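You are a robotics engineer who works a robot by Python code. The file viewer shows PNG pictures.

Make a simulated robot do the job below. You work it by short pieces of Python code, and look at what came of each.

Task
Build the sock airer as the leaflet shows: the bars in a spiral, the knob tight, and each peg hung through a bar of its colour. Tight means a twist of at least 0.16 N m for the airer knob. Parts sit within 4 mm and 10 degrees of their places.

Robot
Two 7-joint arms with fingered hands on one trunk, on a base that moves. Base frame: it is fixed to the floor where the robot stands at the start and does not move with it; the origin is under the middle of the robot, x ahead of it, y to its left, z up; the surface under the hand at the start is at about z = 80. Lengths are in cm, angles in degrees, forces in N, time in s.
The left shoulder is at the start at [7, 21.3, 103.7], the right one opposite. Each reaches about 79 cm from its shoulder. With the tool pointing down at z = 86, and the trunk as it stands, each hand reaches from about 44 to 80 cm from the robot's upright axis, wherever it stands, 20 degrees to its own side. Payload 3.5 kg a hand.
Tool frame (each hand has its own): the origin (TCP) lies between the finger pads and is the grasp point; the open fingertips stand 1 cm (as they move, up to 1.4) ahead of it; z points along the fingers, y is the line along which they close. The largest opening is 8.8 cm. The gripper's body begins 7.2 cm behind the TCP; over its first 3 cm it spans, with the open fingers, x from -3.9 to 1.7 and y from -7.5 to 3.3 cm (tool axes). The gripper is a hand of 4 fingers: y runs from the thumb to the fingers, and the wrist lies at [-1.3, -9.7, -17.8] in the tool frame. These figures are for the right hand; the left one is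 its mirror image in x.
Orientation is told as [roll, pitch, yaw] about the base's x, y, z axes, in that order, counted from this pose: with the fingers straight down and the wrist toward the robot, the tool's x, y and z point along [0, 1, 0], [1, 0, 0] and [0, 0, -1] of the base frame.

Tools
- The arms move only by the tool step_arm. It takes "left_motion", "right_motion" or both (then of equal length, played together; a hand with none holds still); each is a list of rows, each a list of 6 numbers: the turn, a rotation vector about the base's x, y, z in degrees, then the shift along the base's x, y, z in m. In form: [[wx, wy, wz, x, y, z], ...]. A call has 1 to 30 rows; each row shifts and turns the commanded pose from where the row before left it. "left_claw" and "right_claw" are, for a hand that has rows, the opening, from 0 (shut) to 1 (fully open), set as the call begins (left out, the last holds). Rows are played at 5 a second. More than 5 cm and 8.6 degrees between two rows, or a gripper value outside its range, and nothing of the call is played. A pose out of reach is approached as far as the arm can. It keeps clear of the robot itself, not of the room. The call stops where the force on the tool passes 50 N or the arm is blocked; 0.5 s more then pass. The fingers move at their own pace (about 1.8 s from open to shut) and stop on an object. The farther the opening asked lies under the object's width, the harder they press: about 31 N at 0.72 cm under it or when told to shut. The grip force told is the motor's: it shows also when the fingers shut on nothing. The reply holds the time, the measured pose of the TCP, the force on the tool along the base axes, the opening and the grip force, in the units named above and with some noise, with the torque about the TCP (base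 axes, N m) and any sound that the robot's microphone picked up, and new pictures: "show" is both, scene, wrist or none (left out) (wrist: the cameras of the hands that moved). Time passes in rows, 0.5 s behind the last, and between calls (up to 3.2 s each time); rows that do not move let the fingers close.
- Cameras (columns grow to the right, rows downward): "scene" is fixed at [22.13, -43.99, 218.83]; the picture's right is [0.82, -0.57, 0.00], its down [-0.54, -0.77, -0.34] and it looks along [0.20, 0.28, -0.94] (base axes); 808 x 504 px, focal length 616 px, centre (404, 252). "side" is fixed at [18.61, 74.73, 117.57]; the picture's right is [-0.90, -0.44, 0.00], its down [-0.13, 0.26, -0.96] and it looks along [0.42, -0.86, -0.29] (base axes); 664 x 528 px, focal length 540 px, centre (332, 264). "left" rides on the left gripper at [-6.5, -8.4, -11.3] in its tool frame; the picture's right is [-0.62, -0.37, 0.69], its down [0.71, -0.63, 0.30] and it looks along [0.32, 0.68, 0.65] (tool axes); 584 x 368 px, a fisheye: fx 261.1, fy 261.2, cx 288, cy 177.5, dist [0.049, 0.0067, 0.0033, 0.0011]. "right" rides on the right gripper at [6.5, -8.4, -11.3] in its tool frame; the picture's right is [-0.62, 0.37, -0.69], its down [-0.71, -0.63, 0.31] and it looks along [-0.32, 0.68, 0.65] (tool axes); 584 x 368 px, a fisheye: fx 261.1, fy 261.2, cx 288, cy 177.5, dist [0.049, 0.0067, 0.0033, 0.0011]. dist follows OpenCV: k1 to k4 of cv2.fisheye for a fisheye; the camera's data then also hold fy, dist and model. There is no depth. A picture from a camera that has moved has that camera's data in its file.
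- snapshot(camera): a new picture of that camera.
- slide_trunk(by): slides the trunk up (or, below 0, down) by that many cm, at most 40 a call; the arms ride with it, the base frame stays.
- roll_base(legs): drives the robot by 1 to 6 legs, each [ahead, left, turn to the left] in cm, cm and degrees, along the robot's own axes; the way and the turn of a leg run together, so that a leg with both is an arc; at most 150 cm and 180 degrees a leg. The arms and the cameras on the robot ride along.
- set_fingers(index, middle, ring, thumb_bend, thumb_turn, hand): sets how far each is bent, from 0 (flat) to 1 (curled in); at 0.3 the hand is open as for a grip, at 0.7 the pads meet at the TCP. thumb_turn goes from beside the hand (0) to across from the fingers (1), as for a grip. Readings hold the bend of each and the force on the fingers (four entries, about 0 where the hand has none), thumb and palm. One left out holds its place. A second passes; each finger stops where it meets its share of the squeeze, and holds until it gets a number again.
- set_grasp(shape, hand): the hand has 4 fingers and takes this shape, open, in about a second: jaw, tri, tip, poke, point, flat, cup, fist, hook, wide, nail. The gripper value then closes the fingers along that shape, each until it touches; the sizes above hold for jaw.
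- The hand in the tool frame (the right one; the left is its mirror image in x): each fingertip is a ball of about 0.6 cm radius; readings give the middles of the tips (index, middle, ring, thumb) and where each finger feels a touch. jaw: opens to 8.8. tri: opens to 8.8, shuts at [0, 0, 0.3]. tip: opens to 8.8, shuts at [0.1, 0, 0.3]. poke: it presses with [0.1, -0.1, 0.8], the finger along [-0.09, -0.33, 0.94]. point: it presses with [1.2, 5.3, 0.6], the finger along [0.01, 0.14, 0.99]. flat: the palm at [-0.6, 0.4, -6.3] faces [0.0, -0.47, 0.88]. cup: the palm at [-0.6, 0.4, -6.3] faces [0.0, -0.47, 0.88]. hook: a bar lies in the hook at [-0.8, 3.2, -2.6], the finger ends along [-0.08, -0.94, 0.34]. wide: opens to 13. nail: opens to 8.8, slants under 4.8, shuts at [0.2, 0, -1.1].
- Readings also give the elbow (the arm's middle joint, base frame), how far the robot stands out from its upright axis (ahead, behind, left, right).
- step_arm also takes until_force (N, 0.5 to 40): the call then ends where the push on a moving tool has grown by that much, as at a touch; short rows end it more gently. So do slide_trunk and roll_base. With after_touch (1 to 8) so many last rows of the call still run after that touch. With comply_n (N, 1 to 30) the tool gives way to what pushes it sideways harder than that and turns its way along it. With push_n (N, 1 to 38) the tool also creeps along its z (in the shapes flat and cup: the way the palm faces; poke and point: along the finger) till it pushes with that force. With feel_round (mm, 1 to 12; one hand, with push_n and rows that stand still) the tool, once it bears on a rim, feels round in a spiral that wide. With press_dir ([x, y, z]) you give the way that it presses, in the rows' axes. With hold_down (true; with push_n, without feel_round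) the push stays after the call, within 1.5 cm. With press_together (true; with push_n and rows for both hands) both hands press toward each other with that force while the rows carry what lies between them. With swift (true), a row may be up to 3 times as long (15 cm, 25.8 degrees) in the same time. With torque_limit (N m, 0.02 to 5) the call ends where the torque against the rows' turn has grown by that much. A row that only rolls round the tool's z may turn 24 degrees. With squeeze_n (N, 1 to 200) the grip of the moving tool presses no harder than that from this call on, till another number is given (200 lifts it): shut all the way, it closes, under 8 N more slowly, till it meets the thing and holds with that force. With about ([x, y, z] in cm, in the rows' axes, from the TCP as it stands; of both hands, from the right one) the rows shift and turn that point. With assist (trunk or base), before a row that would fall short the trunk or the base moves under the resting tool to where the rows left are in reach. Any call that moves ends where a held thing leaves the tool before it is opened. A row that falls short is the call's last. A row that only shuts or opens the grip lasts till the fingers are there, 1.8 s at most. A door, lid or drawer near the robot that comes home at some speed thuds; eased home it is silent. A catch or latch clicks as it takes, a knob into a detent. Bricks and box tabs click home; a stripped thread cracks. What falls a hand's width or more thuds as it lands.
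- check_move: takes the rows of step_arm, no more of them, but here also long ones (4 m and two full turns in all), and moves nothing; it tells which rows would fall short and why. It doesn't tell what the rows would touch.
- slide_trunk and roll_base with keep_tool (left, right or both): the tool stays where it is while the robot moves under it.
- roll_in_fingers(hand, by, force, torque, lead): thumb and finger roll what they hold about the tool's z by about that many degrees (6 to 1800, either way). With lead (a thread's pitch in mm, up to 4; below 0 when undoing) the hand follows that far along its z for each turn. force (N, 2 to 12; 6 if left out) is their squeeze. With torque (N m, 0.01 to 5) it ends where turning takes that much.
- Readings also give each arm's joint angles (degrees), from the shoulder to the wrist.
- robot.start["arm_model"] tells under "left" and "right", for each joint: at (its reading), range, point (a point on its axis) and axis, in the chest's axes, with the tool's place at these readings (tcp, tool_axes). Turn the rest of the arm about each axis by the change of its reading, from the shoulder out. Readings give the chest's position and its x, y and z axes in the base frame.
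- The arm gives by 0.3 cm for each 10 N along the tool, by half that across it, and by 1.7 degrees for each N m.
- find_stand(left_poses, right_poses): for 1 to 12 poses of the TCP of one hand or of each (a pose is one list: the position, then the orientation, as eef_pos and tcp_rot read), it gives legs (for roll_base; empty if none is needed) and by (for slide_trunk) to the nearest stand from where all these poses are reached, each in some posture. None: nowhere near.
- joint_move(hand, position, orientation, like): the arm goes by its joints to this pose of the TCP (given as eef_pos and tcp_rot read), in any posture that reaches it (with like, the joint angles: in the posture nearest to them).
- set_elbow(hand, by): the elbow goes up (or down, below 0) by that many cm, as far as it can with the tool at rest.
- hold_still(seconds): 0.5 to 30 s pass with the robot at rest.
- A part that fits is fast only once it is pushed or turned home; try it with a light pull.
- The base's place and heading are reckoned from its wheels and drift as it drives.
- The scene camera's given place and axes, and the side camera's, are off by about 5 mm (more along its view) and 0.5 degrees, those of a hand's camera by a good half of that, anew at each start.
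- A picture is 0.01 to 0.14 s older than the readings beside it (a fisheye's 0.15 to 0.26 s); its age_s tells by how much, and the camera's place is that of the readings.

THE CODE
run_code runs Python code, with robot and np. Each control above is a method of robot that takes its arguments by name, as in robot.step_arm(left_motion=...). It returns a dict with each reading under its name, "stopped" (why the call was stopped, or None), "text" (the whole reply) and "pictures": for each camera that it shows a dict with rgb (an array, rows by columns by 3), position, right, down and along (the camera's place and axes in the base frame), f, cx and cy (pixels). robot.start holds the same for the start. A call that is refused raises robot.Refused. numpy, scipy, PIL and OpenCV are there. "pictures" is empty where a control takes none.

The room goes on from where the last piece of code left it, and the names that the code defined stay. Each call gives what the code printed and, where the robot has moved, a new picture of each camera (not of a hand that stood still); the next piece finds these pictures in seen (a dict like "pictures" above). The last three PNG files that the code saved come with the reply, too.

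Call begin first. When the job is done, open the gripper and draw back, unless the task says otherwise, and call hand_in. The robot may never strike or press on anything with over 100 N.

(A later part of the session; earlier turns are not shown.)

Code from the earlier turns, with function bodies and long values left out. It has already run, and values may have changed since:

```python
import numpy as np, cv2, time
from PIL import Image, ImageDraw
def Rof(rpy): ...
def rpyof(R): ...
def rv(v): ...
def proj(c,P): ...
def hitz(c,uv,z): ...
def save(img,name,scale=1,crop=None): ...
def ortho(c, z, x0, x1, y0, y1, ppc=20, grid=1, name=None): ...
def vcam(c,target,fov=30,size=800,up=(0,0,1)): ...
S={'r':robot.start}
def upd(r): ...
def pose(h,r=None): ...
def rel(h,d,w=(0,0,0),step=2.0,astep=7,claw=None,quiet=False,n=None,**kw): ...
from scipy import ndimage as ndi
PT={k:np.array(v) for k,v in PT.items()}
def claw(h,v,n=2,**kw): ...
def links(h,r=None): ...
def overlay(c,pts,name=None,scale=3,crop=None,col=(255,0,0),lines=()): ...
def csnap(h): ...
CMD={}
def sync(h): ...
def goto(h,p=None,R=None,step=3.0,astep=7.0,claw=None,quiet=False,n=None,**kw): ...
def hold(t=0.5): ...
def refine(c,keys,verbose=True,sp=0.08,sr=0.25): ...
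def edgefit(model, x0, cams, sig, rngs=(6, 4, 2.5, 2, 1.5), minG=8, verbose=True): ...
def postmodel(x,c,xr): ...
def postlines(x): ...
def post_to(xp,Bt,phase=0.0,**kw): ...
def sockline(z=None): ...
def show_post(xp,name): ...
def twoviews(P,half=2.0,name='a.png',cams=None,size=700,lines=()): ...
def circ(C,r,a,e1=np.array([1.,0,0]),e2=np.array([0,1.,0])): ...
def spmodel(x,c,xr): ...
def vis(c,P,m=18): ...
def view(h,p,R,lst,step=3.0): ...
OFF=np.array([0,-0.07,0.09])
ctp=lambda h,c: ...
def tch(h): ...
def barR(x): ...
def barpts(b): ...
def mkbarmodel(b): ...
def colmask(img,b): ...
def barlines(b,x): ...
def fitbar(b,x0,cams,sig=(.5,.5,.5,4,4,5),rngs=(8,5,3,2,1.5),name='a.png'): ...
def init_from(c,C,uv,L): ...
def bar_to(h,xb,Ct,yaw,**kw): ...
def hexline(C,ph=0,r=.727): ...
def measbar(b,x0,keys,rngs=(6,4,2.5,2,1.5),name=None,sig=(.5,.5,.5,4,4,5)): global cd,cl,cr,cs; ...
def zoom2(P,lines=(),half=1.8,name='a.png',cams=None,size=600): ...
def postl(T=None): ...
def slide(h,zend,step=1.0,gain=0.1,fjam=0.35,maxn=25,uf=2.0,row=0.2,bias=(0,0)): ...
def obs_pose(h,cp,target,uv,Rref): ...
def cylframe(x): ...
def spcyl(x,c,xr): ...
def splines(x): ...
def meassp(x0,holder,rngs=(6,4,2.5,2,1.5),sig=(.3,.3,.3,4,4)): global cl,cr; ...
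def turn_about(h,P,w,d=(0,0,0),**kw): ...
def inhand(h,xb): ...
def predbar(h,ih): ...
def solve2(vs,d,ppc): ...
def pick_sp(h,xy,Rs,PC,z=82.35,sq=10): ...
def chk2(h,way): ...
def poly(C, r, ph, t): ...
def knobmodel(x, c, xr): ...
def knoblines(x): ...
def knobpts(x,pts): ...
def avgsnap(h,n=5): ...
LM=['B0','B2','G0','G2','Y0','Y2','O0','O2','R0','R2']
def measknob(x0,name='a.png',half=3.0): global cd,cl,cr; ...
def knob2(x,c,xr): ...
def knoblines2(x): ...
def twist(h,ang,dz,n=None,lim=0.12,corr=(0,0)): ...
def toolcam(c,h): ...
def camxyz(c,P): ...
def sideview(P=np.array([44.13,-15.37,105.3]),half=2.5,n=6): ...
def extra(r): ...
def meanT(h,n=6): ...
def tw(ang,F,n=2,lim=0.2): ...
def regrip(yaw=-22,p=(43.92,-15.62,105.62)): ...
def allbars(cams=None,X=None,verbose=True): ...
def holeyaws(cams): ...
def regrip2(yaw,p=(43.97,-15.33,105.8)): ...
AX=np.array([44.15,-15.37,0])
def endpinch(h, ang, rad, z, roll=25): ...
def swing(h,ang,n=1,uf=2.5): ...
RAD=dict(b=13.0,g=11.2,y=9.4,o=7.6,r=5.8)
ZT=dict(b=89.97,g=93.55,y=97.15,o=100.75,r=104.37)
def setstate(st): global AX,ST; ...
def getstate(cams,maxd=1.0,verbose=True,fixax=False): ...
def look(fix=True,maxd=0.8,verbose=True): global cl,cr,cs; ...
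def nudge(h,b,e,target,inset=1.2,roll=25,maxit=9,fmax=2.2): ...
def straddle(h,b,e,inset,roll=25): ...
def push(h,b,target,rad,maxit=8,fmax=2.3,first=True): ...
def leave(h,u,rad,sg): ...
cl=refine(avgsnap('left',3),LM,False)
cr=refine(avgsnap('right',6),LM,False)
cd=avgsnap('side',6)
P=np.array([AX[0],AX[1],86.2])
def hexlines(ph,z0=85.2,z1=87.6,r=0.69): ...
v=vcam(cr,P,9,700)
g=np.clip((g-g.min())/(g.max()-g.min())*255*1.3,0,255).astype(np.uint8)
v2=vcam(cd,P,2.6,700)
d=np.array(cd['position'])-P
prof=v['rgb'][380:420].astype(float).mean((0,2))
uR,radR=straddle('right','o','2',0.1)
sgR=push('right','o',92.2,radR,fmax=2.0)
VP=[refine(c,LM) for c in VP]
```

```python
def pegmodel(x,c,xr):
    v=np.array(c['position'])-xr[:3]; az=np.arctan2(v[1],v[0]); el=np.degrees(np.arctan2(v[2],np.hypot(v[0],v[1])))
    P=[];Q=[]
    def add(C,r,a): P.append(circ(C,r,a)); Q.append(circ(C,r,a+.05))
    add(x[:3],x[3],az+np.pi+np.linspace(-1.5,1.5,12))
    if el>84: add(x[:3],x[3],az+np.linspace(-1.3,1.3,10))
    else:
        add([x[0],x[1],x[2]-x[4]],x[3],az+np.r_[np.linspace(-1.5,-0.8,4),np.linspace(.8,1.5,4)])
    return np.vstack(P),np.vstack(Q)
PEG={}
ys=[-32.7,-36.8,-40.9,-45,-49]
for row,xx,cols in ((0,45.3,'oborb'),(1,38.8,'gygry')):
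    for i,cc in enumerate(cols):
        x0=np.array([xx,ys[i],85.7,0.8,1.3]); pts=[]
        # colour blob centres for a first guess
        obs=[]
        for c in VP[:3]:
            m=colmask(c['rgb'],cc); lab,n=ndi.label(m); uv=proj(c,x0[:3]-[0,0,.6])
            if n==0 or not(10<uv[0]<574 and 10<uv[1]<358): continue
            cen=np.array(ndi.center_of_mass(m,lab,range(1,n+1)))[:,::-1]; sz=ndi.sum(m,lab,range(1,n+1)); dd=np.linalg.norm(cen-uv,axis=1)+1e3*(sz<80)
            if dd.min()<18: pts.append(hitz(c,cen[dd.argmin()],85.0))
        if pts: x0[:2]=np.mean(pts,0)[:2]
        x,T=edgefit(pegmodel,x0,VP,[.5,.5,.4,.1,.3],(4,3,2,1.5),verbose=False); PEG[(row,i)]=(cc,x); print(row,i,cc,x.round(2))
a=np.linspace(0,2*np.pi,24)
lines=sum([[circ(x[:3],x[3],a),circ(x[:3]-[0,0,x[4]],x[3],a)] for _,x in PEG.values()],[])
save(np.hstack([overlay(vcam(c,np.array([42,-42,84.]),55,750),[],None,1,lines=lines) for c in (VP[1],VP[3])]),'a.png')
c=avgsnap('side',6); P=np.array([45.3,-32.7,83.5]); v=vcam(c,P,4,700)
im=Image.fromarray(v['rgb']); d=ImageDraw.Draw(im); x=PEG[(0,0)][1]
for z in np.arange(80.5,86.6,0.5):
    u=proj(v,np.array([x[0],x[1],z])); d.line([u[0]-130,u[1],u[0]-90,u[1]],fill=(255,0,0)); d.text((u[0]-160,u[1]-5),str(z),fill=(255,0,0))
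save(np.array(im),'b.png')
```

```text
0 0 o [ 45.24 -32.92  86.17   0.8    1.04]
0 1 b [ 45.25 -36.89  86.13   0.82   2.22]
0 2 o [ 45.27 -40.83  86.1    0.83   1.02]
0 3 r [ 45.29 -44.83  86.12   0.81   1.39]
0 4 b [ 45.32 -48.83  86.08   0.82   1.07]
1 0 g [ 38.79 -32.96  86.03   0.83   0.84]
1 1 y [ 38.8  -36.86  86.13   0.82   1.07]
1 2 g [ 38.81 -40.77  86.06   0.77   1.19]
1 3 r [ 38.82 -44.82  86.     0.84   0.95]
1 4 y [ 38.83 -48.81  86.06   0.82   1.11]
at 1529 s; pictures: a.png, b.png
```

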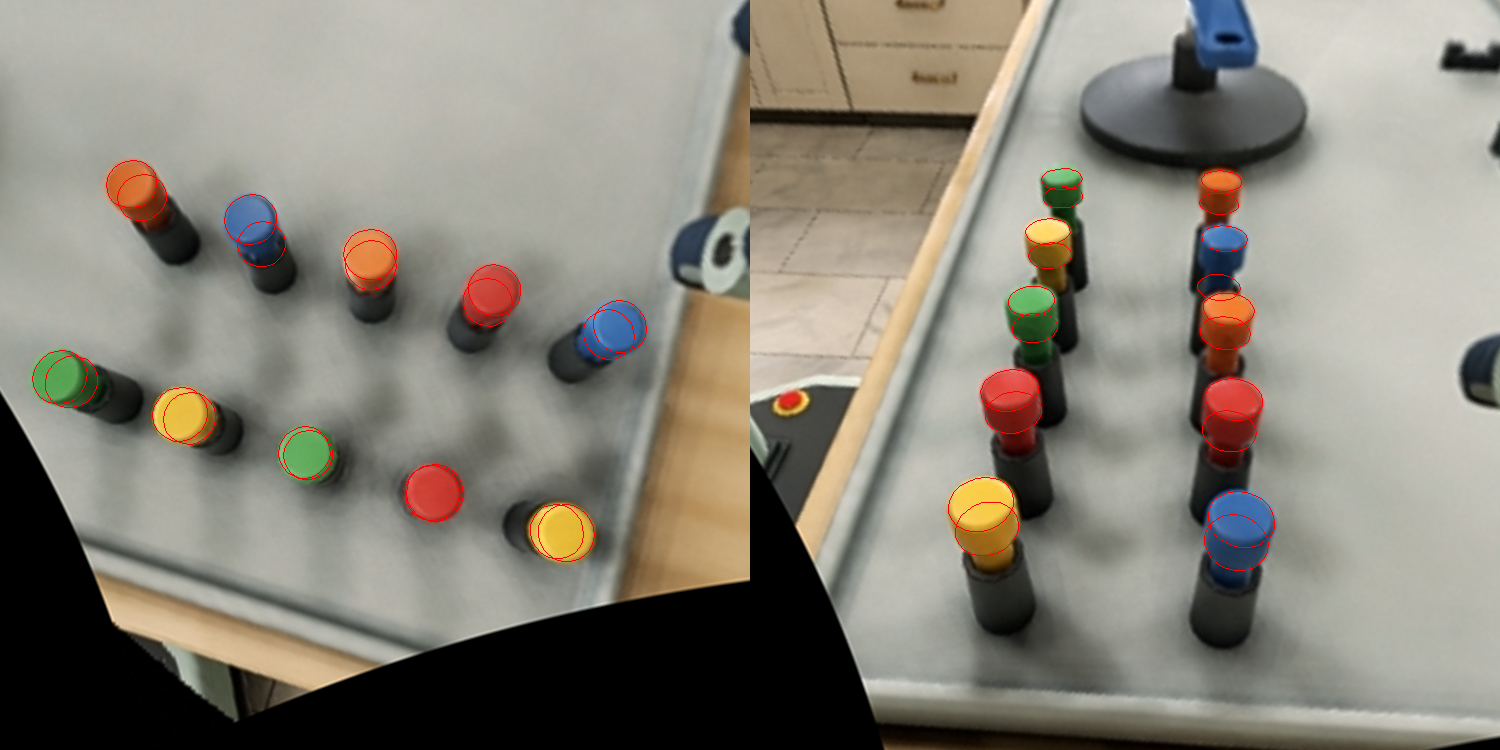

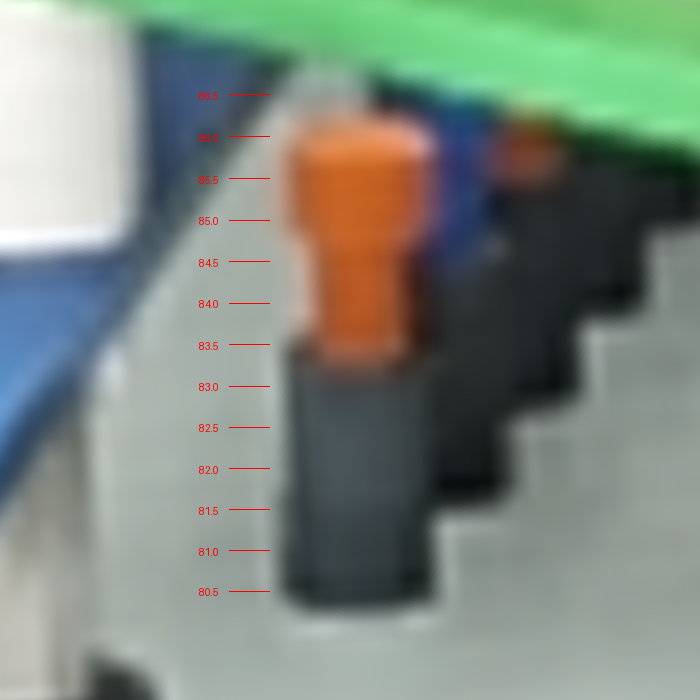

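```python
goto('right',[47,-42,101],Rof([15,0,20]),quiet=True)
def seg(a,b,r,n=8): return [(np.array(a)+(np.array(b)-np.array(a))*t,r) for t in np.linspace(0,1,n)]
HM=seg((0,2.2,0.3),(0,3.3,-1.6),0.8,3)+seg((0,3.3,-1.6),(0.2,4.0,-4.2),0.95,4)+seg((0.2,4.0,-4.2),(0.4,2.3,-8.2),1.2,4)
HM+=seg((-1.5,3.4,-4.2),(-1.5,0,-4.3),1.3,4)+seg((-2.6,3.2,-4.8),(-2.6,0,-4.8),1.1,4)+seg((-2.6,3.2,-4.8),(-2.7,2,-8.5),1.2,4)
HM+=seg((0,-2.2,0.3),(0.3,-3.6,-1.7),0.8,3)+seg((0.3,-3.6,-1.7),(0.5,-4.4,-5),1.3,4)+seg((0.4,-4.4,-5),(-0.3,-5.3,-9),2.0,4)
HM+=seg((-2.2,1.5,-9),(-2.2,-5.5,-10),1.8,6)+seg((0,1.5,-9),(0,-5.5,-10),1.8,6)+seg((-1.1,-3,-11),(-1.3,-9.7,-17.8),3.5,6)+seg((7,-9.2,-12.2),(7.2,-9.6,-12.6),2.4,2)+seg((6.5,-9,-13),(1,-8,-15),1.0,5)
HP=np.array([p for p,r in HM]); HR=np.array([r for p,r in HM])
def obstacles(skip=None):
    O=[]
    for b in 'bgyor':
        u=np.array([np.cos(np.radians(ST[b])),np.sin(np.radians(ST[b])),0]); w=np.array([-u[1],u[0],0]); C=AX+[0,0,ZT[b]-0.4]
        if b!=skip:
            for s in np.linspace(-RAD[b]-0.8,RAD[b]+0.8,40):
                for t in (-.8,0,.8): O.append((C+s*u+t*w,0.45))
        for sg in (1,-1):
            if b!=skip: O+= [(C+sg*RAD[b]*u+[0,0,z],r) for z,r in ((1.0,0.95),(-1,.55),(-2,.55),(-3.5,.55))]
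    for z in np.arange(85,105,0.7): O.append((AX+[0,0,z],1.2))
    O.append((AX+[0,0,105.6],1.8))
    return np.array([p for p,r in O]),np.array([r for p,r in O])
def clearance(h,p,R,skip=None,extra=None):
    OP,OR=obstacles(skip); P=(HP*([-1,1,1] if h=='left' else [1,1,1]))@R.T+p; Rr=HR
    if extra is not None: P=np.vstack([P,extra[0]]); Rr=np.r_[HR,extra[1]]
    D=np.linalg.norm(P[:,None]-OP[None],axis=2)-Rr[:,None]-OR[None]; return D.min()
def Rg(yaw,roll,pitch=0): return rv([0,0,yaw])@Rof([roll,pitch,0])
for k in ('B2','G0','Y2','O2','R0','Y0','R2','O0','G2','B0'):
    b=k[0].lower(); print(k,PT[k].round(1))
    for roll,pitch in ((20,0),(0,0),(-20,0),(0,-20)):
        print('   roll',roll,'pitch',pitch,[round(min(clearance('right',PT[k]+[0,0,dz],Rg(yaw,roll,pitch),b) for dz in (1.2,3.5,6)),1) for yaw in (-60,-30,0,30,60,90,120)])
```

```text
B2 [ 45.3 -28.6  90. ]
   roll 20 pitch 0 [np.float64(-0.3), np.float64(2.2), np.float64(4.2), np.float64(3.6), np.float64(1.7), np.float64(-0.4), np.float64(-1.0)]
   roll 0 pitch 0 [np.float64(-2.6), np.float64(-0.2), np.float64(2.2), np.float64(1.8), np.float64(0.3), np.float64(-0.9), np.float64(-0.8)]
   roll -20 pitch 0 [np.float64(-2.4), np.float64(-2.7), np.float64(-1.1), np.float64(-0.8), np.float64(-0.9), np.float64(-0.9), np.float64(-0.1)]
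   roll 0 pitch -20 [np.float64(-2.1), np.float64(-0.4), np.float64(1.1), np.float64(2.1), np.float64(1.1), np.float64(0.8), np.float64(0.7)]
G0 [ 54.4 -20.8  93.6]
   roll 20 pitch 0 [np.float64(-2.2), np.float64(-1.8), np.float64(-0.0), np.float64(2.6), np.float64(4.4), np.float64(3.4), np.float64(1.3)]
   roll 0 pitch 0 [np.float64(-2.0), np.float64(-2.5), np.float64(-1.8), np.float64(0.1), np.float64(2.3), np.float64(1.7), np.float64(-0.1)]
   roll -20 pitch 0 [np.float64(0.8), np.float64(-1.3), np.float64(-2.6), np.float64(-2.5), np.float64(-0.8), np.float64(-0.8), np.float64(-1.0)]
   roll 0 pitch -20 [np.float64(-2.2), np.float64(-4.0), np.float64(-2.1), np.float64(0.1), np.float64(2.4), np.float64(2.0), np.float64(1.1)]
Y2 [ 36.5 -20.7  97.2]
   roll 20 pitch 0 [np.float64(4.0), np.float64(3.3), np.float64(2.3), np.float64(1.3), np.float64(1.0), np.float64(0.9), np.float64(0.2)]
   roll 0 pitch 0 [np.float64(2.4), np.float64(2.7), np.float64(2.3), np.float64(2.3), np.float64(1.7), np.float64(1.7), np.float64(1.8)]
   roll -20 pitch 0 [np.float64(0.4), np.float64(1.9), np.float64(2.0), np.float64(1.4), np.float64(1.6), np.float64(2.4), np.float64(3.2)]
   roll 0 pitch -20 [np.float64(2.2), np.float64(3.8), np.float64(3.4), np.float64(3.6), np.float64(3.3), np.float64(3.2), np.float64(2.7)]
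O2 [ 44.7 -23.2 100.8]
   roll 20 pitch 0 [np.float64(1.7), np.float64(3.7), np.float64(3.5), np.float64(2.0), np.float64(0.9), np.float64(-0.1), np.float64(0.1)]
   roll 0 pitch 0 [np.float64(0.3), np.float64(2.4), np.float64(2.9), np.float64(1.3), np.float64(1.0), np.float64(0.6), np.float64(0.8)]
   roll -20 pitch 0 [np.float64(-0.9), np.float64(0.7), np.float64(1.5), np.float64(0.8), np.float64(0.4), np.float64(0.8), np.float64(1.8)]
   roll 0 pitch -20 [np.float64(-0.5), np.float64(2.5), np.float64(3.4), np.float64(2.4), np.float64(2.0), np.float64(2.2), np.float64(2.5)]
R0 [ 49.6 -18.2 104.4]
   roll 20 pitch 0 [np.float64(0.5), np.float64(-0.3), np.float64(0.6), np.float64(2.2), np.float64(3.4), np.float64(2.5), np.float64(1.5)]
   roll 0 pitch 0 [np.float64(1.0), np.float64(-0.3), np.float64(0.1), np.float64(1.7), np.float64(3.5), np.float64(2.6), np.float64(1.1)]
   roll -20 pitch 0 [np.float64(1.4), np.float64(-0.2), np.float64(-0.3), np.float64(1.1), np.float64(3.0), np.float64(2.2), np.float64(0.7)]
   roll 0 pitch -20 [np.float64(0.5), np.float64(-1.2), np.float64(-0.5), np.float64(1.5), np.float64(3.3), np.float64(2.6), np.float64(1.6)]
Y0 [ 52.4 -10.6  97.2]
   roll 20 pitch 0 [np.float64(0.2), np.float64(-0.6), np.float64(-0.8), np.float64(-0.6), np.float64(0.0), np.float64(1.8), np.float64(4.0)]
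   roll 0 pitch 0 [np.float64(1.8), np.float64(2.0), np.float64(1.0), np.float64(0.6), np.float64(0.2), np.float64(0.6), np.float64(2.4)]
   roll -20 pitch 0 [np.float64(3.2), np.float64(2.9), np.float64(1.2), np.float64(1.1), np.float64(-0.8), np.float64(-0.4), np.float64(0.4)]
   roll 0 pitch -20 [np.float64(2.7), np.float64(0.1), np.float64(-0.7), np.float64(-2.7), np.float64(-2.3), np.float64(-0.7), np.float64(2.2)]
R2 [ 39.2 -13.  104.4]
   roll 20 pitch 0 [np.float64(1.5), np.float64(0.3), np.float64(0.4), np.float64(0.7), np.float64(1.1), np.float64(1.7), np.float64(0.5)]
   roll 0 pitch 0 [np.float64(1.1), np.float64(0.2), np.float64(0.8), np.float64(2.2), np.float64(2.8), np.float64(2.6), np.float64(1.0)]
   roll -20 pitch 0 [np.float64(0.7), np.float64(0.1), np.float64(1.2), np.float64(2.2), np.float64(3.4), np.float64(2.5), np.float64(1.4)]
   roll 0 pitch -20 [np.float64(1.6), np.float64(1.1), np.float64(1.4), np.float64(2.4), np.float64(3.0), np.float64(2.4), np.float64(0.5)]
O0 [ 44.2  -8.  100.8]
   roll 20 pitch 0 [np.float64(0.1), np.float64(-0.5), np.float64(0.6), np.float64(0.1), np.float64(-0.2), np.float64(-0.2), np.float64(1.7)]
   roll 0 pitch 0 [np.float64(0.8), np.float64(1.1), np.float64(2.2), np.float64(0.9), np.float64(0.4), np.float64(-0.3), np.float64(0.3)]
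   roll -20 pitch 0 [np.float64(1.8), np.float64(3.0), np.float64(3.4), np.float64(1.7), np.float64(-0.1), np.float64(0.2), np.float64(-0.9)]
   roll 0 pitch -20 [np.float64(2.5), np.float64(2.1), np.float64(2.1), np.float64(-0.6), np.float64(-1.3), np.float64(-2.5), np.float64(-0.5)]
G2 [ 34.5 -10.4  93.6]
   roll 20 pitch 0 [np.float64(1.3), np.float64(-0.7), np.float64(-1.0), np.float64(-1.6), np.float64(-2.6), np.float64(-4.0), np.float64(-2.2)]
   roll 0 pitch 0 [np.float64(-0.1), np.float64(-1.0), np.float64(-0.9), np.float64(-0.6), np.float64(0.2), np.float64(-0.8), np.float64(-2.0)]
   roll -20 pitch 0 [np.float64(-1.0), np.float64(-0.6), np.float64(0.0), np.float64(1.2), np.float64(2.3), np.float64(2.5), np.float64(0.8)]
   roll 0 pitch -20 [np.float64(1.1), np.float64(0.8), np.float64(0.7), np.float64(0.3), np.float64(0.3), np.float64(-0.7), np.float64(-2.2)]
B0 [43.6 -2.7 90. ]
   roll 20 pitch 0 [np.float64(-1.0), np.float64(-1.4), np.float64(-2.2), np.float64(-3.6), np.float64(-3.1), np.float64(-2.0), np.float64(-0.3)]
   roll 0 pitch 0 [np.float64(-0.8), np.float64(-0.8), np.float64(0.1), np.float64(-0.6), np.float64(-1.8), np.float64(-2.3), np.float64(-2.6)]
   roll -20 pitch 0 [np.float64(-0.1), np.float64(1.0), np.float64(2.3), np.float64(2.5), np.float64(1.2), np.float64(-1.5), np.float64(-2.4)]
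   roll 0 pitch -20 [np.float64(0.7), np.float64(0.4), np.float64(0.3), np.float64(-0.4), np.float64(-3.7), np.float64(-4.5), np.float64(-2.1)]
at 1531 s; pictures: scene, right, side
```

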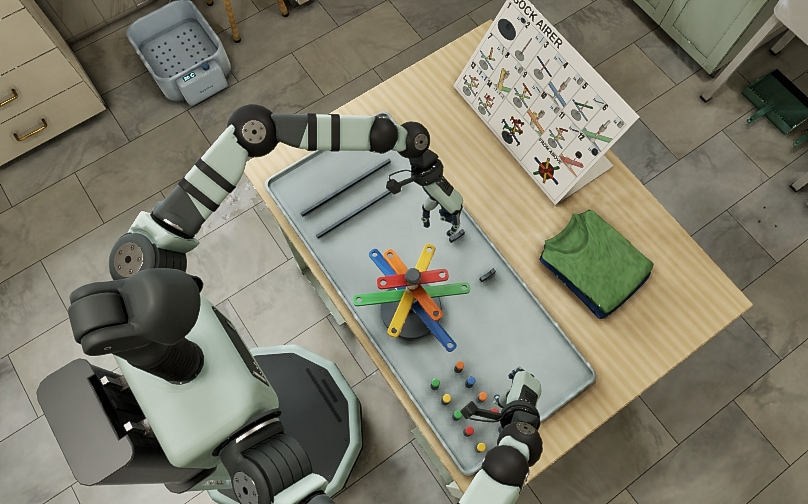

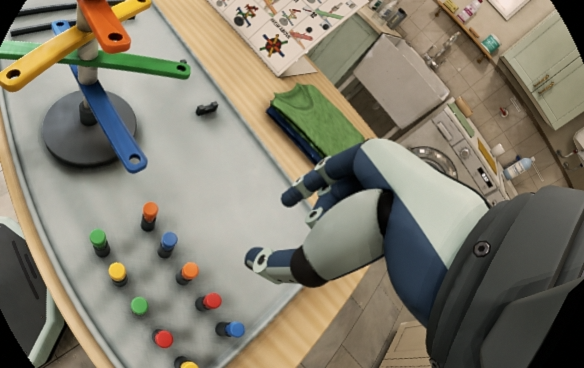

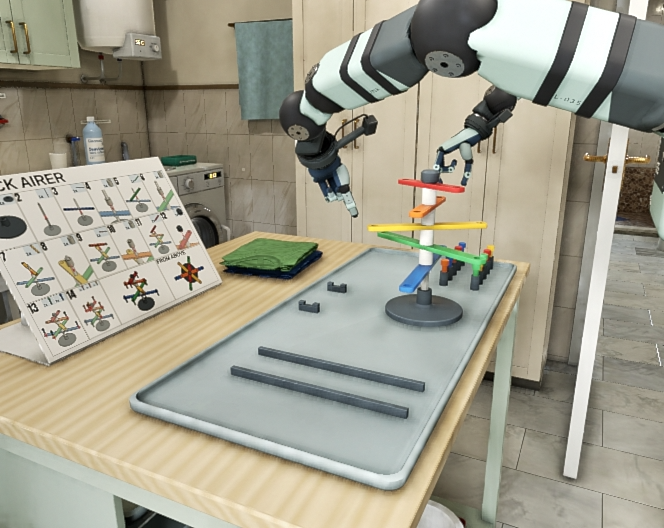

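```python
CAND={'B2':[(5,20)],'G0':[(62,20)],'Y2':[(0,0),(-15,20)],'O2':[(0,20)],'R0':[(62,10)],'R2':[(55,0),(55,-15)],'O0':[(0,-15),(0,0)],'Y0':[(-30,-20),(-30,0),(120,20),(105,20)],'G2':[(65,-25),(80,-25)],'B0':[(15,-25),(30,-25)]}
for k,cs_ in CAND.items():
    for yaw,roll in cs_:
        R=Rg(yaw,roll); H=PT[k]
        way=[(np.array([42,-32,108.]),Rg(yaw/2,roll)),(np.array([H[0],H[1],114.]) if k in('O0','Y0','R2','R0') else np.array([33,-20,108.]),R),(H+[0,0,7],R),(H+[0,0,1.2],R)]
        print(k,yaw,roll,'clear',round(min(clearance('right',H+[0,0,dz],R,k[0].lower()) for dz in (1.2,3.5,6)),1),chk2('right',way)[:260])
def P6(p,R): return [float(v) for v in np.r_[p,rpyof(R)]]
poses=[P6(PT['B0']+[0,0,1.2],Rg(15,-25)),P6(PT['G2']+[0,0,1.2],Rg(65,-25)),P6([45.25,-36.9,85.8],Rg(0,-25)),P6([38.8,-32.9,85.8],Rg(0,-25))]
print(robot.find_stand(right_poses=poses)['text'])
```

```text
B2 5 20 clear 4.5 right hand would fall short: row 4, 5 (row 4: joint 4 at its end (1 is at the shoulder); short by 5.1 cm and 1.0 degrees; another posture of the arm reaches the last pose; with assist the robot looks for a place from which the rows are in reach)
G0 62 20 clear 4.5 every row is in reach
Y2 0 0 clear 2.3 every row is in reach
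Y2 -15 20 clear 2.6 right hand would fall short: row 3, 4, 5, 6 (row 3: joint 4 at its end (1 is at the shoulder); short by 0.7 cm and 0.0 degrees; the last pose is in reach with the trunk moved by 10.0 cm; with assist the robot looks for a place from which the rows are in reach)
O2 0 20 clear 3.5 right hand would fall short: row 4, 5 (row 4: joint 4 at its end (1 is at the shoulder); short by 6.3 cm and 0.0 degrees; another posture of the arm reaches the last pose; with assist the robot looks for a place from which the rows are in reach)
R0 62 10 clear 3.5 every row is in reach
R2 55 0 clear 2.8 every row is in reach
R2 55 -15 clear 3.2 every row is in reach
O0 0 -15 clear 3.2 every row is in reach
O0 0 0 clear 2.2 every row is in reach
Y0 -30 -20 clear 2.9 right hand would fall short: row 5, 6, 7 (row 5: the arm would meet the robot's body; short by 8.2 cm and 5.0 degrees; no clear posture reaches the last pose from here; it does with the base 7.1 cm ahead and 7.1 to the left; it does with the tool turned by [14
Y0 -30 0 clear 2.0 every row is in reach
Y0 120 20 clear 4.0 right hand would fall short: row 5, 6, 7 (row 5: the arm would meet the robot's body; short by 6.3 cm and 15.0 degrees; no clear posture reaches the last pose from here; it does with the base 10.0 cm ahead and 0.0 to the left; it does with the tool turned by [
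Y0 105 20 clear 2.9 right hand would fall short: row 5, 6, 7 (row 5: the arm would meet the robot's body; short by 3.6 cm and 8.0 degrees; no clear posture reaches the last pose from here; it does with the base 10.0 cm ahead and 0.0 to the left; it does with the tool turned by [1
G2 65 -25 clear 2.8 right hand would fall short: row 3, 4, 5, 6 (row 3: joint 4 at its end (1 is at the shoulder); short by 1.0 cm and 2.0 degrees; another posture of the arm reaches the last pose; with assist the robot looks for a place from which the rows are in reach)
G2 80 -25 clear 2.9 right hand would fall short: row 4, 5, 6 (row 4: joint 4 at its end (1 is at the shoulder); short by 7.1 cm and 18.0 degrees; another posture of the arm reaches the last pose; with assist the robot looks for a place from which the rows are in reach)
B0 15 -25 clear 2.9 right hand would fall short: row 7, 8 (row 7: the arm would meet the robot's body; short by 4.8 cm and 0.0 degrees; another posture of the arm reaches the last pose; with assist the robot looks for a place from which the rows are in reach)
B0 30 -25 clear 2.9 right hand would fall short: row 4 (row 4: joint 4 at its end (1 is at the shoulder); short by 5.0 cm and 5.0 degrees; another posture of the arm reaches the last pose; with assist the robot looks for a place from which the rows are in reach)
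legs: []
by: 0.0
at 1531 s; pictures: scene, side
```

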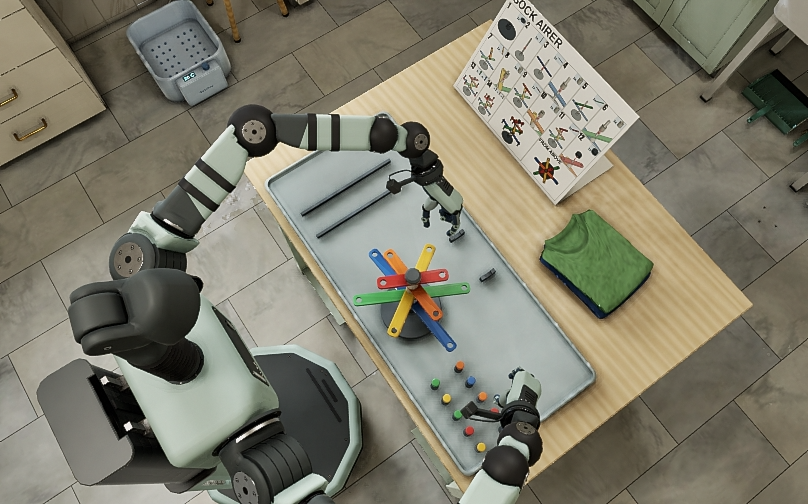

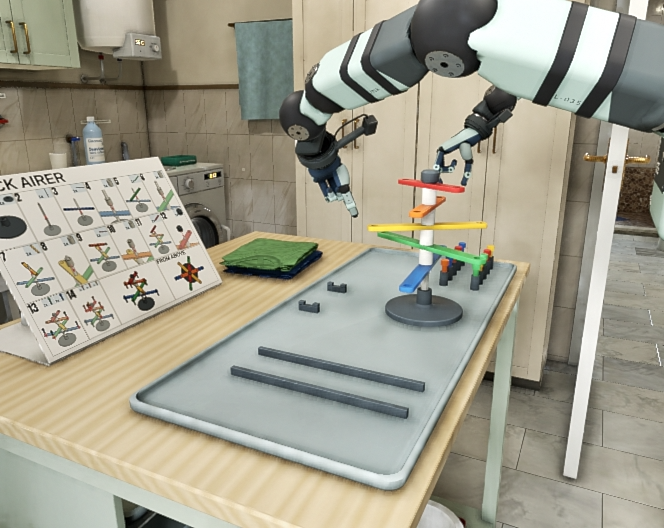

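```python
PCR=np.array([0.0,-0.12,0.3]); PZ=86.06
def pick_peg(key,R,sq=7,zc=85.45,lift=6.0):
    h='right'; cc,x=PEG[key]
    Pg=np.array([x[0],x[1],zc])-OFF-R@PCR
    t=chk2(h,[(Pg+[0,0,7],R),(Pg,R)]); assert 'every' in t,t
    goto(h,Pg+[0,0,7],R,claw=0.36,step=2.5,quiet=True); goto(h,Pg+[0,0,2.2],R,step=1.2,quiet=True); hold(1)
    c=avgsnap(h,2); y,T=edgefit(pegmodel,np.array([x[0],x[1],PZ,0.81,1.08]),[c],[.4,.4,.004,.03,.05],(5,3,2,1.5),verbose=False)
    p,Rm=pose(h); e=y[:2]-(p+OFF+Rm@PCR)[:2]; print('peg',y.round(2),'pinch error',e.round(2))
    a=np.linspace(0,2*np.pi,24); im0=overlay(vcam(c,y[:3]-[0,0,1],24,400),[],None,1,lines=[circ(y[:3],y[3],a),circ(y[:3]-[0,0,y[4]],y[3],a)])
    assert np.linalg.norm(e)<0.5
    r=rel(h,[e[0]*.8,e[1]*.8,Pg[2]-p[2]],step=0.45,until_force=2.5,alpha=0,quiet=True)
    if r['stopped']: print('STOP',r['stopped']); save(im0,'a.png'); return False
    r=hold(.6); print('at',r['right_eef_pos'],'want z',Pg[2].round(2)); c0=csnap(h)
    claw(h,0.0,n=3,squeeze_n=sq); hold(.8); tch(h); c1=csnap(h); S['pz']=S['r']['right_eef_pos'][2]
    ff=S['r']['right_finger forces']; ok=min(ff[0],ff[4])>2.5 and S['r']['right_finger_gap']>0.6
    if ok:
        r=rel(h,[0,0,3.5],step=0.5,until_force=3.5,alpha=0,quiet=True)
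        if r['stopped']: print('STOP',r['stopped']); ok=False
        else: rel(h,[0,0,lift-3.5],step=1,quiet=True)
    hold(1); tch(h); c2=csnap(h)
    sl=(slice(180,320),slice(200,340))
    save(np.hstack([im0]+[cv2.resize(c['rgb'][sl],(400,400),interpolation=cv2.INTER_CUBIC) for c in (c0,c1,c2)]),'a.png'); return ok
ok=pick_peg((1,0),Rg(10,20)); print(ok)
c=avgsnap('side',5); p,R=pose('right'); v=vcam(c,p-[0,0,2],4.5,700); im=Image.fromarray(v['rgb']); d=ImageDraw.Draw(im); P=p+OFF+R@PCR
for z in np.arange(-6,1.1,0.5):
    u=proj(v,P+[0,0,z]); d.line([u[0]-130,u[1],u[0]-90,u[1]],fill=(255,0,0)); d.text((u[0]-160,u[1]-5),str(z),fill=(255,0,0))
save(np.array(im),'b.png')
```

```text
peg [ 38.64 -32.83  86.06   0.81   1.09] pinch error [-0.23  0.24]
at [38.91, -32.82, 85.71] want z 85.64
  ff [6.5, 0.0, 0.0, 0.1, 6.5, 0.0] tips [[0.09, 1.01, 0.4], [-0.61, -0.16, -4.91], [-2.17, -0.52, -5.38], [0.05, -1.34, 0.18]] touch [[-0.02, 0.69, 0.31], None, None, [-0.02, -0.96, 0.17]] meanF [0.09, -0.13, 0.12] T [0.02, 0.0, -0.01]
  ff [6.4, 0.0, 0.0, 0.1, 6.5, 0.0] tips [[0.09, 1.01, 0.4], [-0.61, -0.16, -4.91], [-2.11, -0.39, -5.57], [0.05, -1.34, 0.18]] touch [[-0.02, 0.73, 0.28], None, None, [0.04, -0.95, 0.13]] meanF [0.29, -0.11, 0.1] T [0.0, 0.0, 0.02]
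True
at 1544 s; pictures: scene, right, side, a.png, b.png
```

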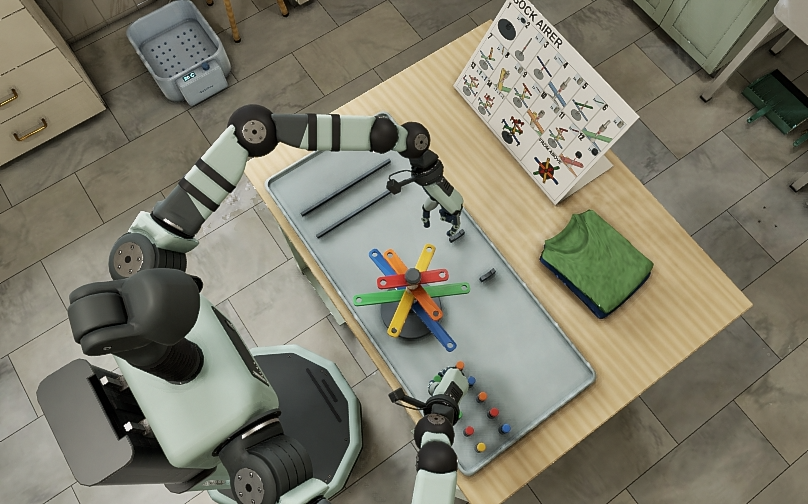

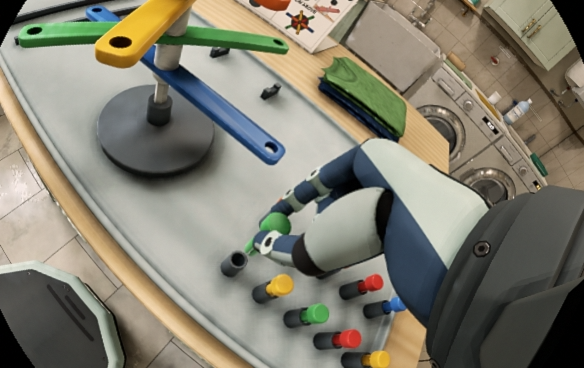

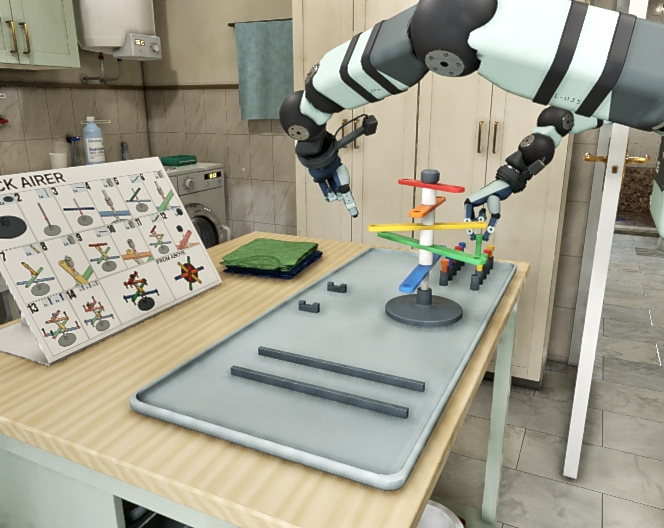

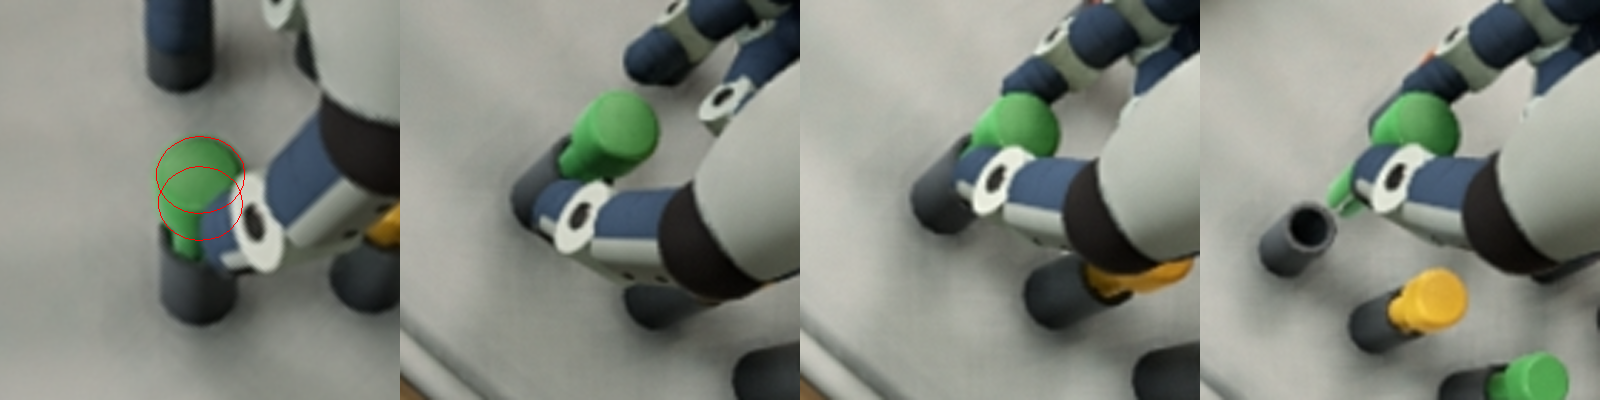

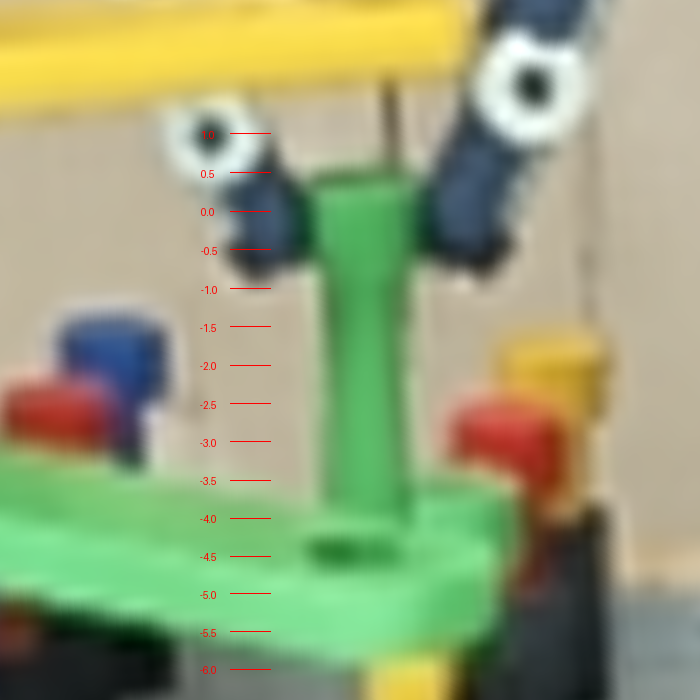

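```python
from scipy.spatial.transform import Rotation as Rot, Slerp
def pathclear(h,way,peg=True,skip_last=None):
    p0,R0=CMD[h]; out=[]
    for j,(p1,R1) in enumerate(way):
        sl=Slerp([0,1],Rot.from_matrix([R0,R1])); m=99
        for t in np.linspace(0,1,12):
            p=p0+(np.array(p1)-p0)*t; R=sl(t).as_matrix()
            ex=(np.array([p+R@PCR+[0,0,-z] for z in (0,1.5,3,4.5)]),np.full(4,.6)) if peg else None
            m=min(m,clearance(h,p,R,skip_last if j==len(way)-1 else None,ex))
        out.append(round(float(m),1)); p0,R0=np.array(p1,float),R1
    return out
def travel(h,way,peg=True,skip_last=None,minc=1.2,step=2.5):
    cl_=pathclear(h,way,peg,skip_last); t=chk2(h,way); print('clear',cl_,t[:200])
    assert min(cl_)>=minc and 'every' in t
    for j,(p,R) in enumerate(way):
        r=goto(h,p,R,step=step if j<len(way)-1 else 1.2,quiet=True)
        assert not r['stopped'],r['stopped']
def over(k,R,dz): return PT[k]+[0,0,dz]-OFF-R@PCR
R=Rg(62,20)
travel('right',[(np.array([41,-36,99.]),Rg(15,20)),(np.array([54,-29,102.]),R),(over('G0',R,6.2),R)],skip_last='g')
hold(1); links('right'); look()
cl=refine(avgsnap('left',3),LM,False); cr=refine(avgsnap('right',3),LM,False); cd=avgsnap('side',4)
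vs=zoom2(PT['G0']+[0,0,3],half=4.5,cams=(cl,cr,cd),size=500)
```

```text
clear [3.8, 5.2, 4.3] every row is in reach
right pos [41.02, -36.08, 99.14] rot [20.3, 0.1, 15.0] F [-0.2, -0.4, 0.0] T [-0.02, 0.03, 0.01] gap 0.11 gf 0.1 stop: stopped in row 4 (right hand): the held thing left the tool; the commanded pose is now the measured one
Traceback (most recent call last):
  File "code170", line 20, in <module>
    travel('right',[(np.array([41,-36,99.]),Rg(15,20)),(np.array([54,-29,102.]),R),(over('G0',R,6.2),R)],skip_last='g')
    ~~~~~~^^^^^^^^^^^^^^^^^^^^^^^^^^^^^^^^^^^^^^^^^^^^^^^^^^^^^^^^^^^^^^^^^^^^^^^^^^^^^^^^^^^^^^^^^^^^^^^^^^^^^^^^^^^^^
  File "code170", line 17, in travel
    assert not r['stopped'],r['stopped']
           ^^^^^^^^^^^^^^^^
AssertionError: stopped in row 4 (right hand): the held thing left the tool; the commanded pose is now the measured one
at 1546 s; pictures: scene, right, side
```

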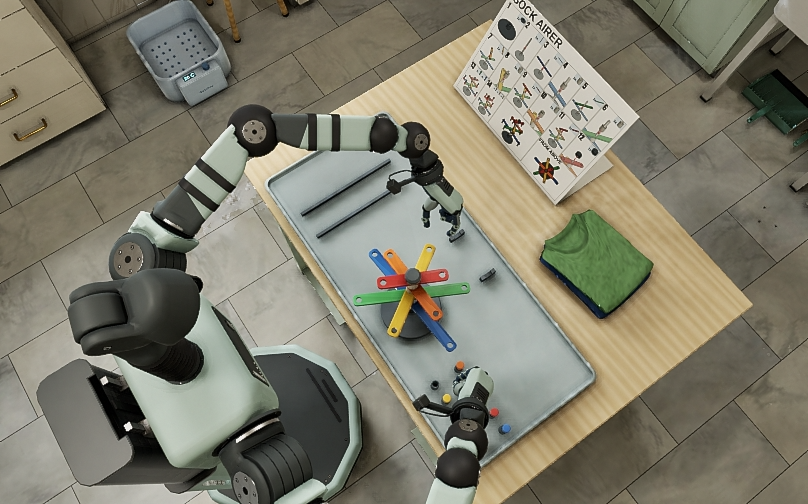

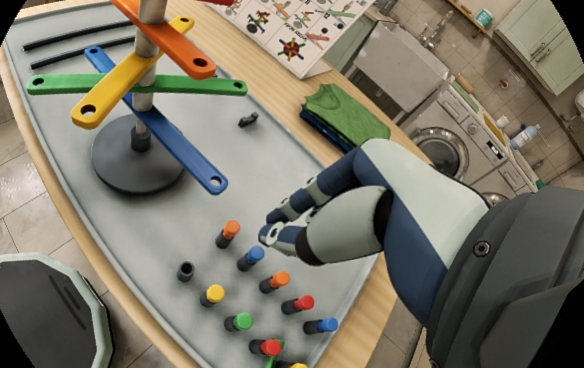

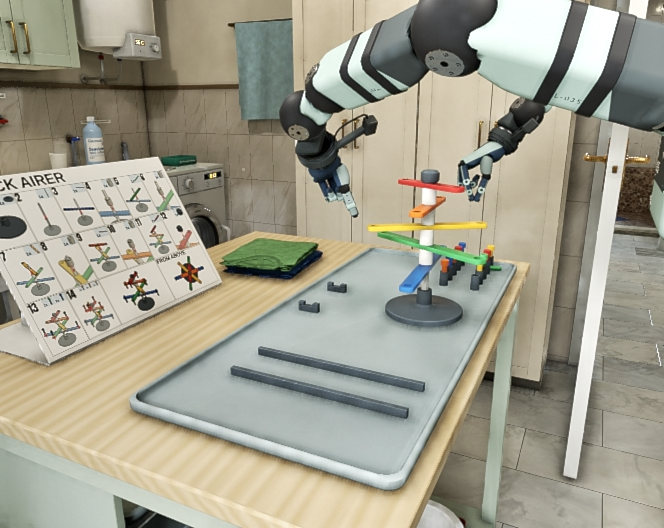

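```python
extra(S['r']); sync('right'); r=hold(2); extra(r)
VQ=[]
claw('right',0.4,n=4)
view('right',[45,-50,97],Rof([15,0,10]),VQ)
view('right',[43,-45,96],Rof([10,0,65]),VQ)
cs=avgsnap('scene',4)
P=np.array([38,-46.5,81.5])
save(np.hstack([vcam(c,P,np.degrees(16/np.linalg.norm(c['position']-P)),500)['rgb'] for c in VQ+[cs]]),'a.png')
```

```text
["right joints allow a turn about the tool's z of: [230.0, -200.0]", 'heard: thud', 'stopped in row 4 (right hand): the held thing left the tool; the commanded pose is now the measured one']
[]
at 1555 s; pictures: scene, right, side, a.png
```

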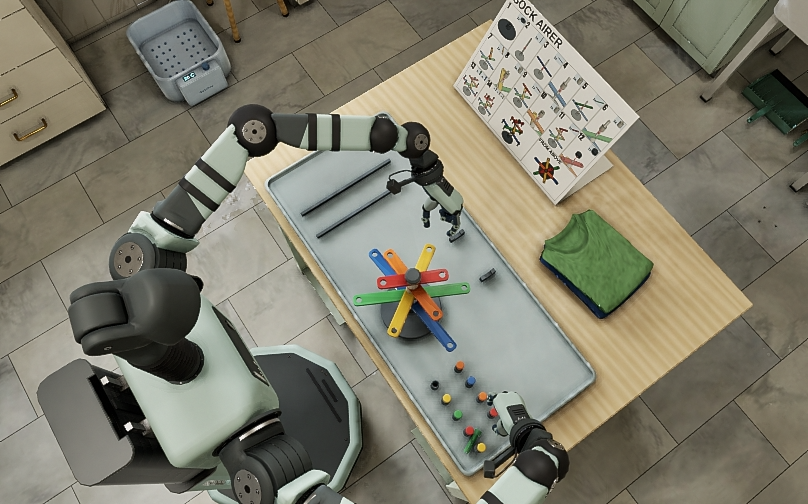

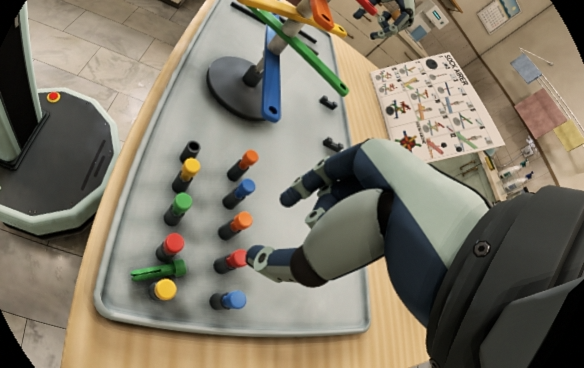

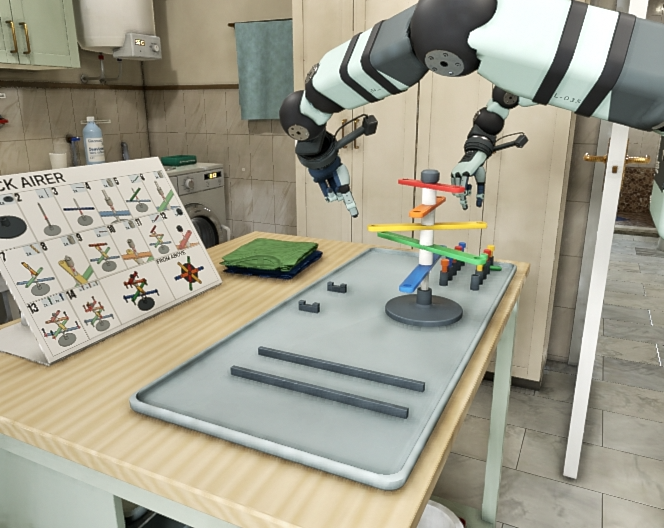

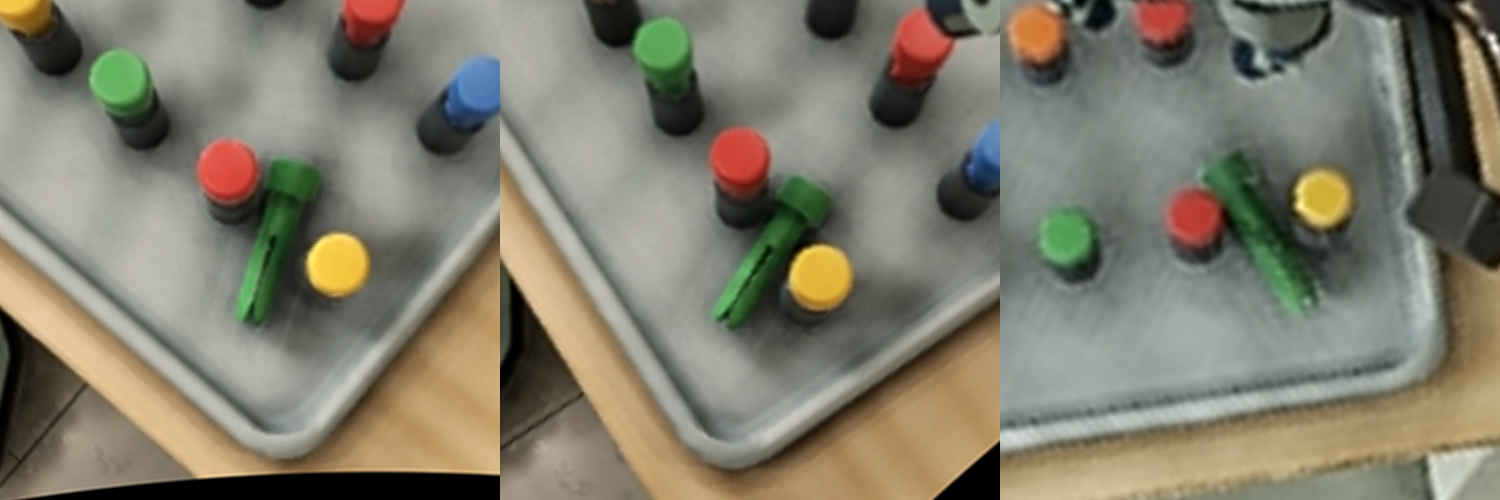

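```python
view('right',[44,-53,91],Rof([5,0,5]),VQ)
view('right',[41.5,-42.5,92],Rof([0,0,75]),VQ)
# tie each view to the standing pegs
def pegrefine(c,keys):
    def model(x,cc,xr):
        P=[];Q=[]
        for k in keys:
            y=np.r_[PEG[k][1][:2]+x[:2],PZ,0.81,1.08]; a_,b_=pegmodel(y,cc,np.r_[PEG[k][1][:2],PZ,0.81,1.08]); P.append(a_);Q.append(b_)
        return np.vstack(P),np.vstack(Q)
    x,T=edgefit(model,np.zeros(2),[c],[.3,.3],(4,2.5,2,1.5),verbose=False); c=dict(c); c['position']=np.array(c['position'])-np.r_[x,0]; print('shift',x.round(2)); return c
VQ=[pegrefine(c,[(1,2),(1,3),(1,4),(0,3)]) for c in VQ]
ims=[]
for c in VQ[2:]:
    ortho(c,81.1,32,43,-54,-42,ppc=55,name='t.png'); ims.append(np.array(Image.open('t.png'))[:,:,:3])
save(np.hstack(ims),'a.png')
```

```text
shift [ 0.18 -0.01]
shift [-0.08 -0.04]
shift [-0.    0.03]
shift [-0.1   0.01]
at 1562 s; pictures: scene, right, side, t.png, a.png
```

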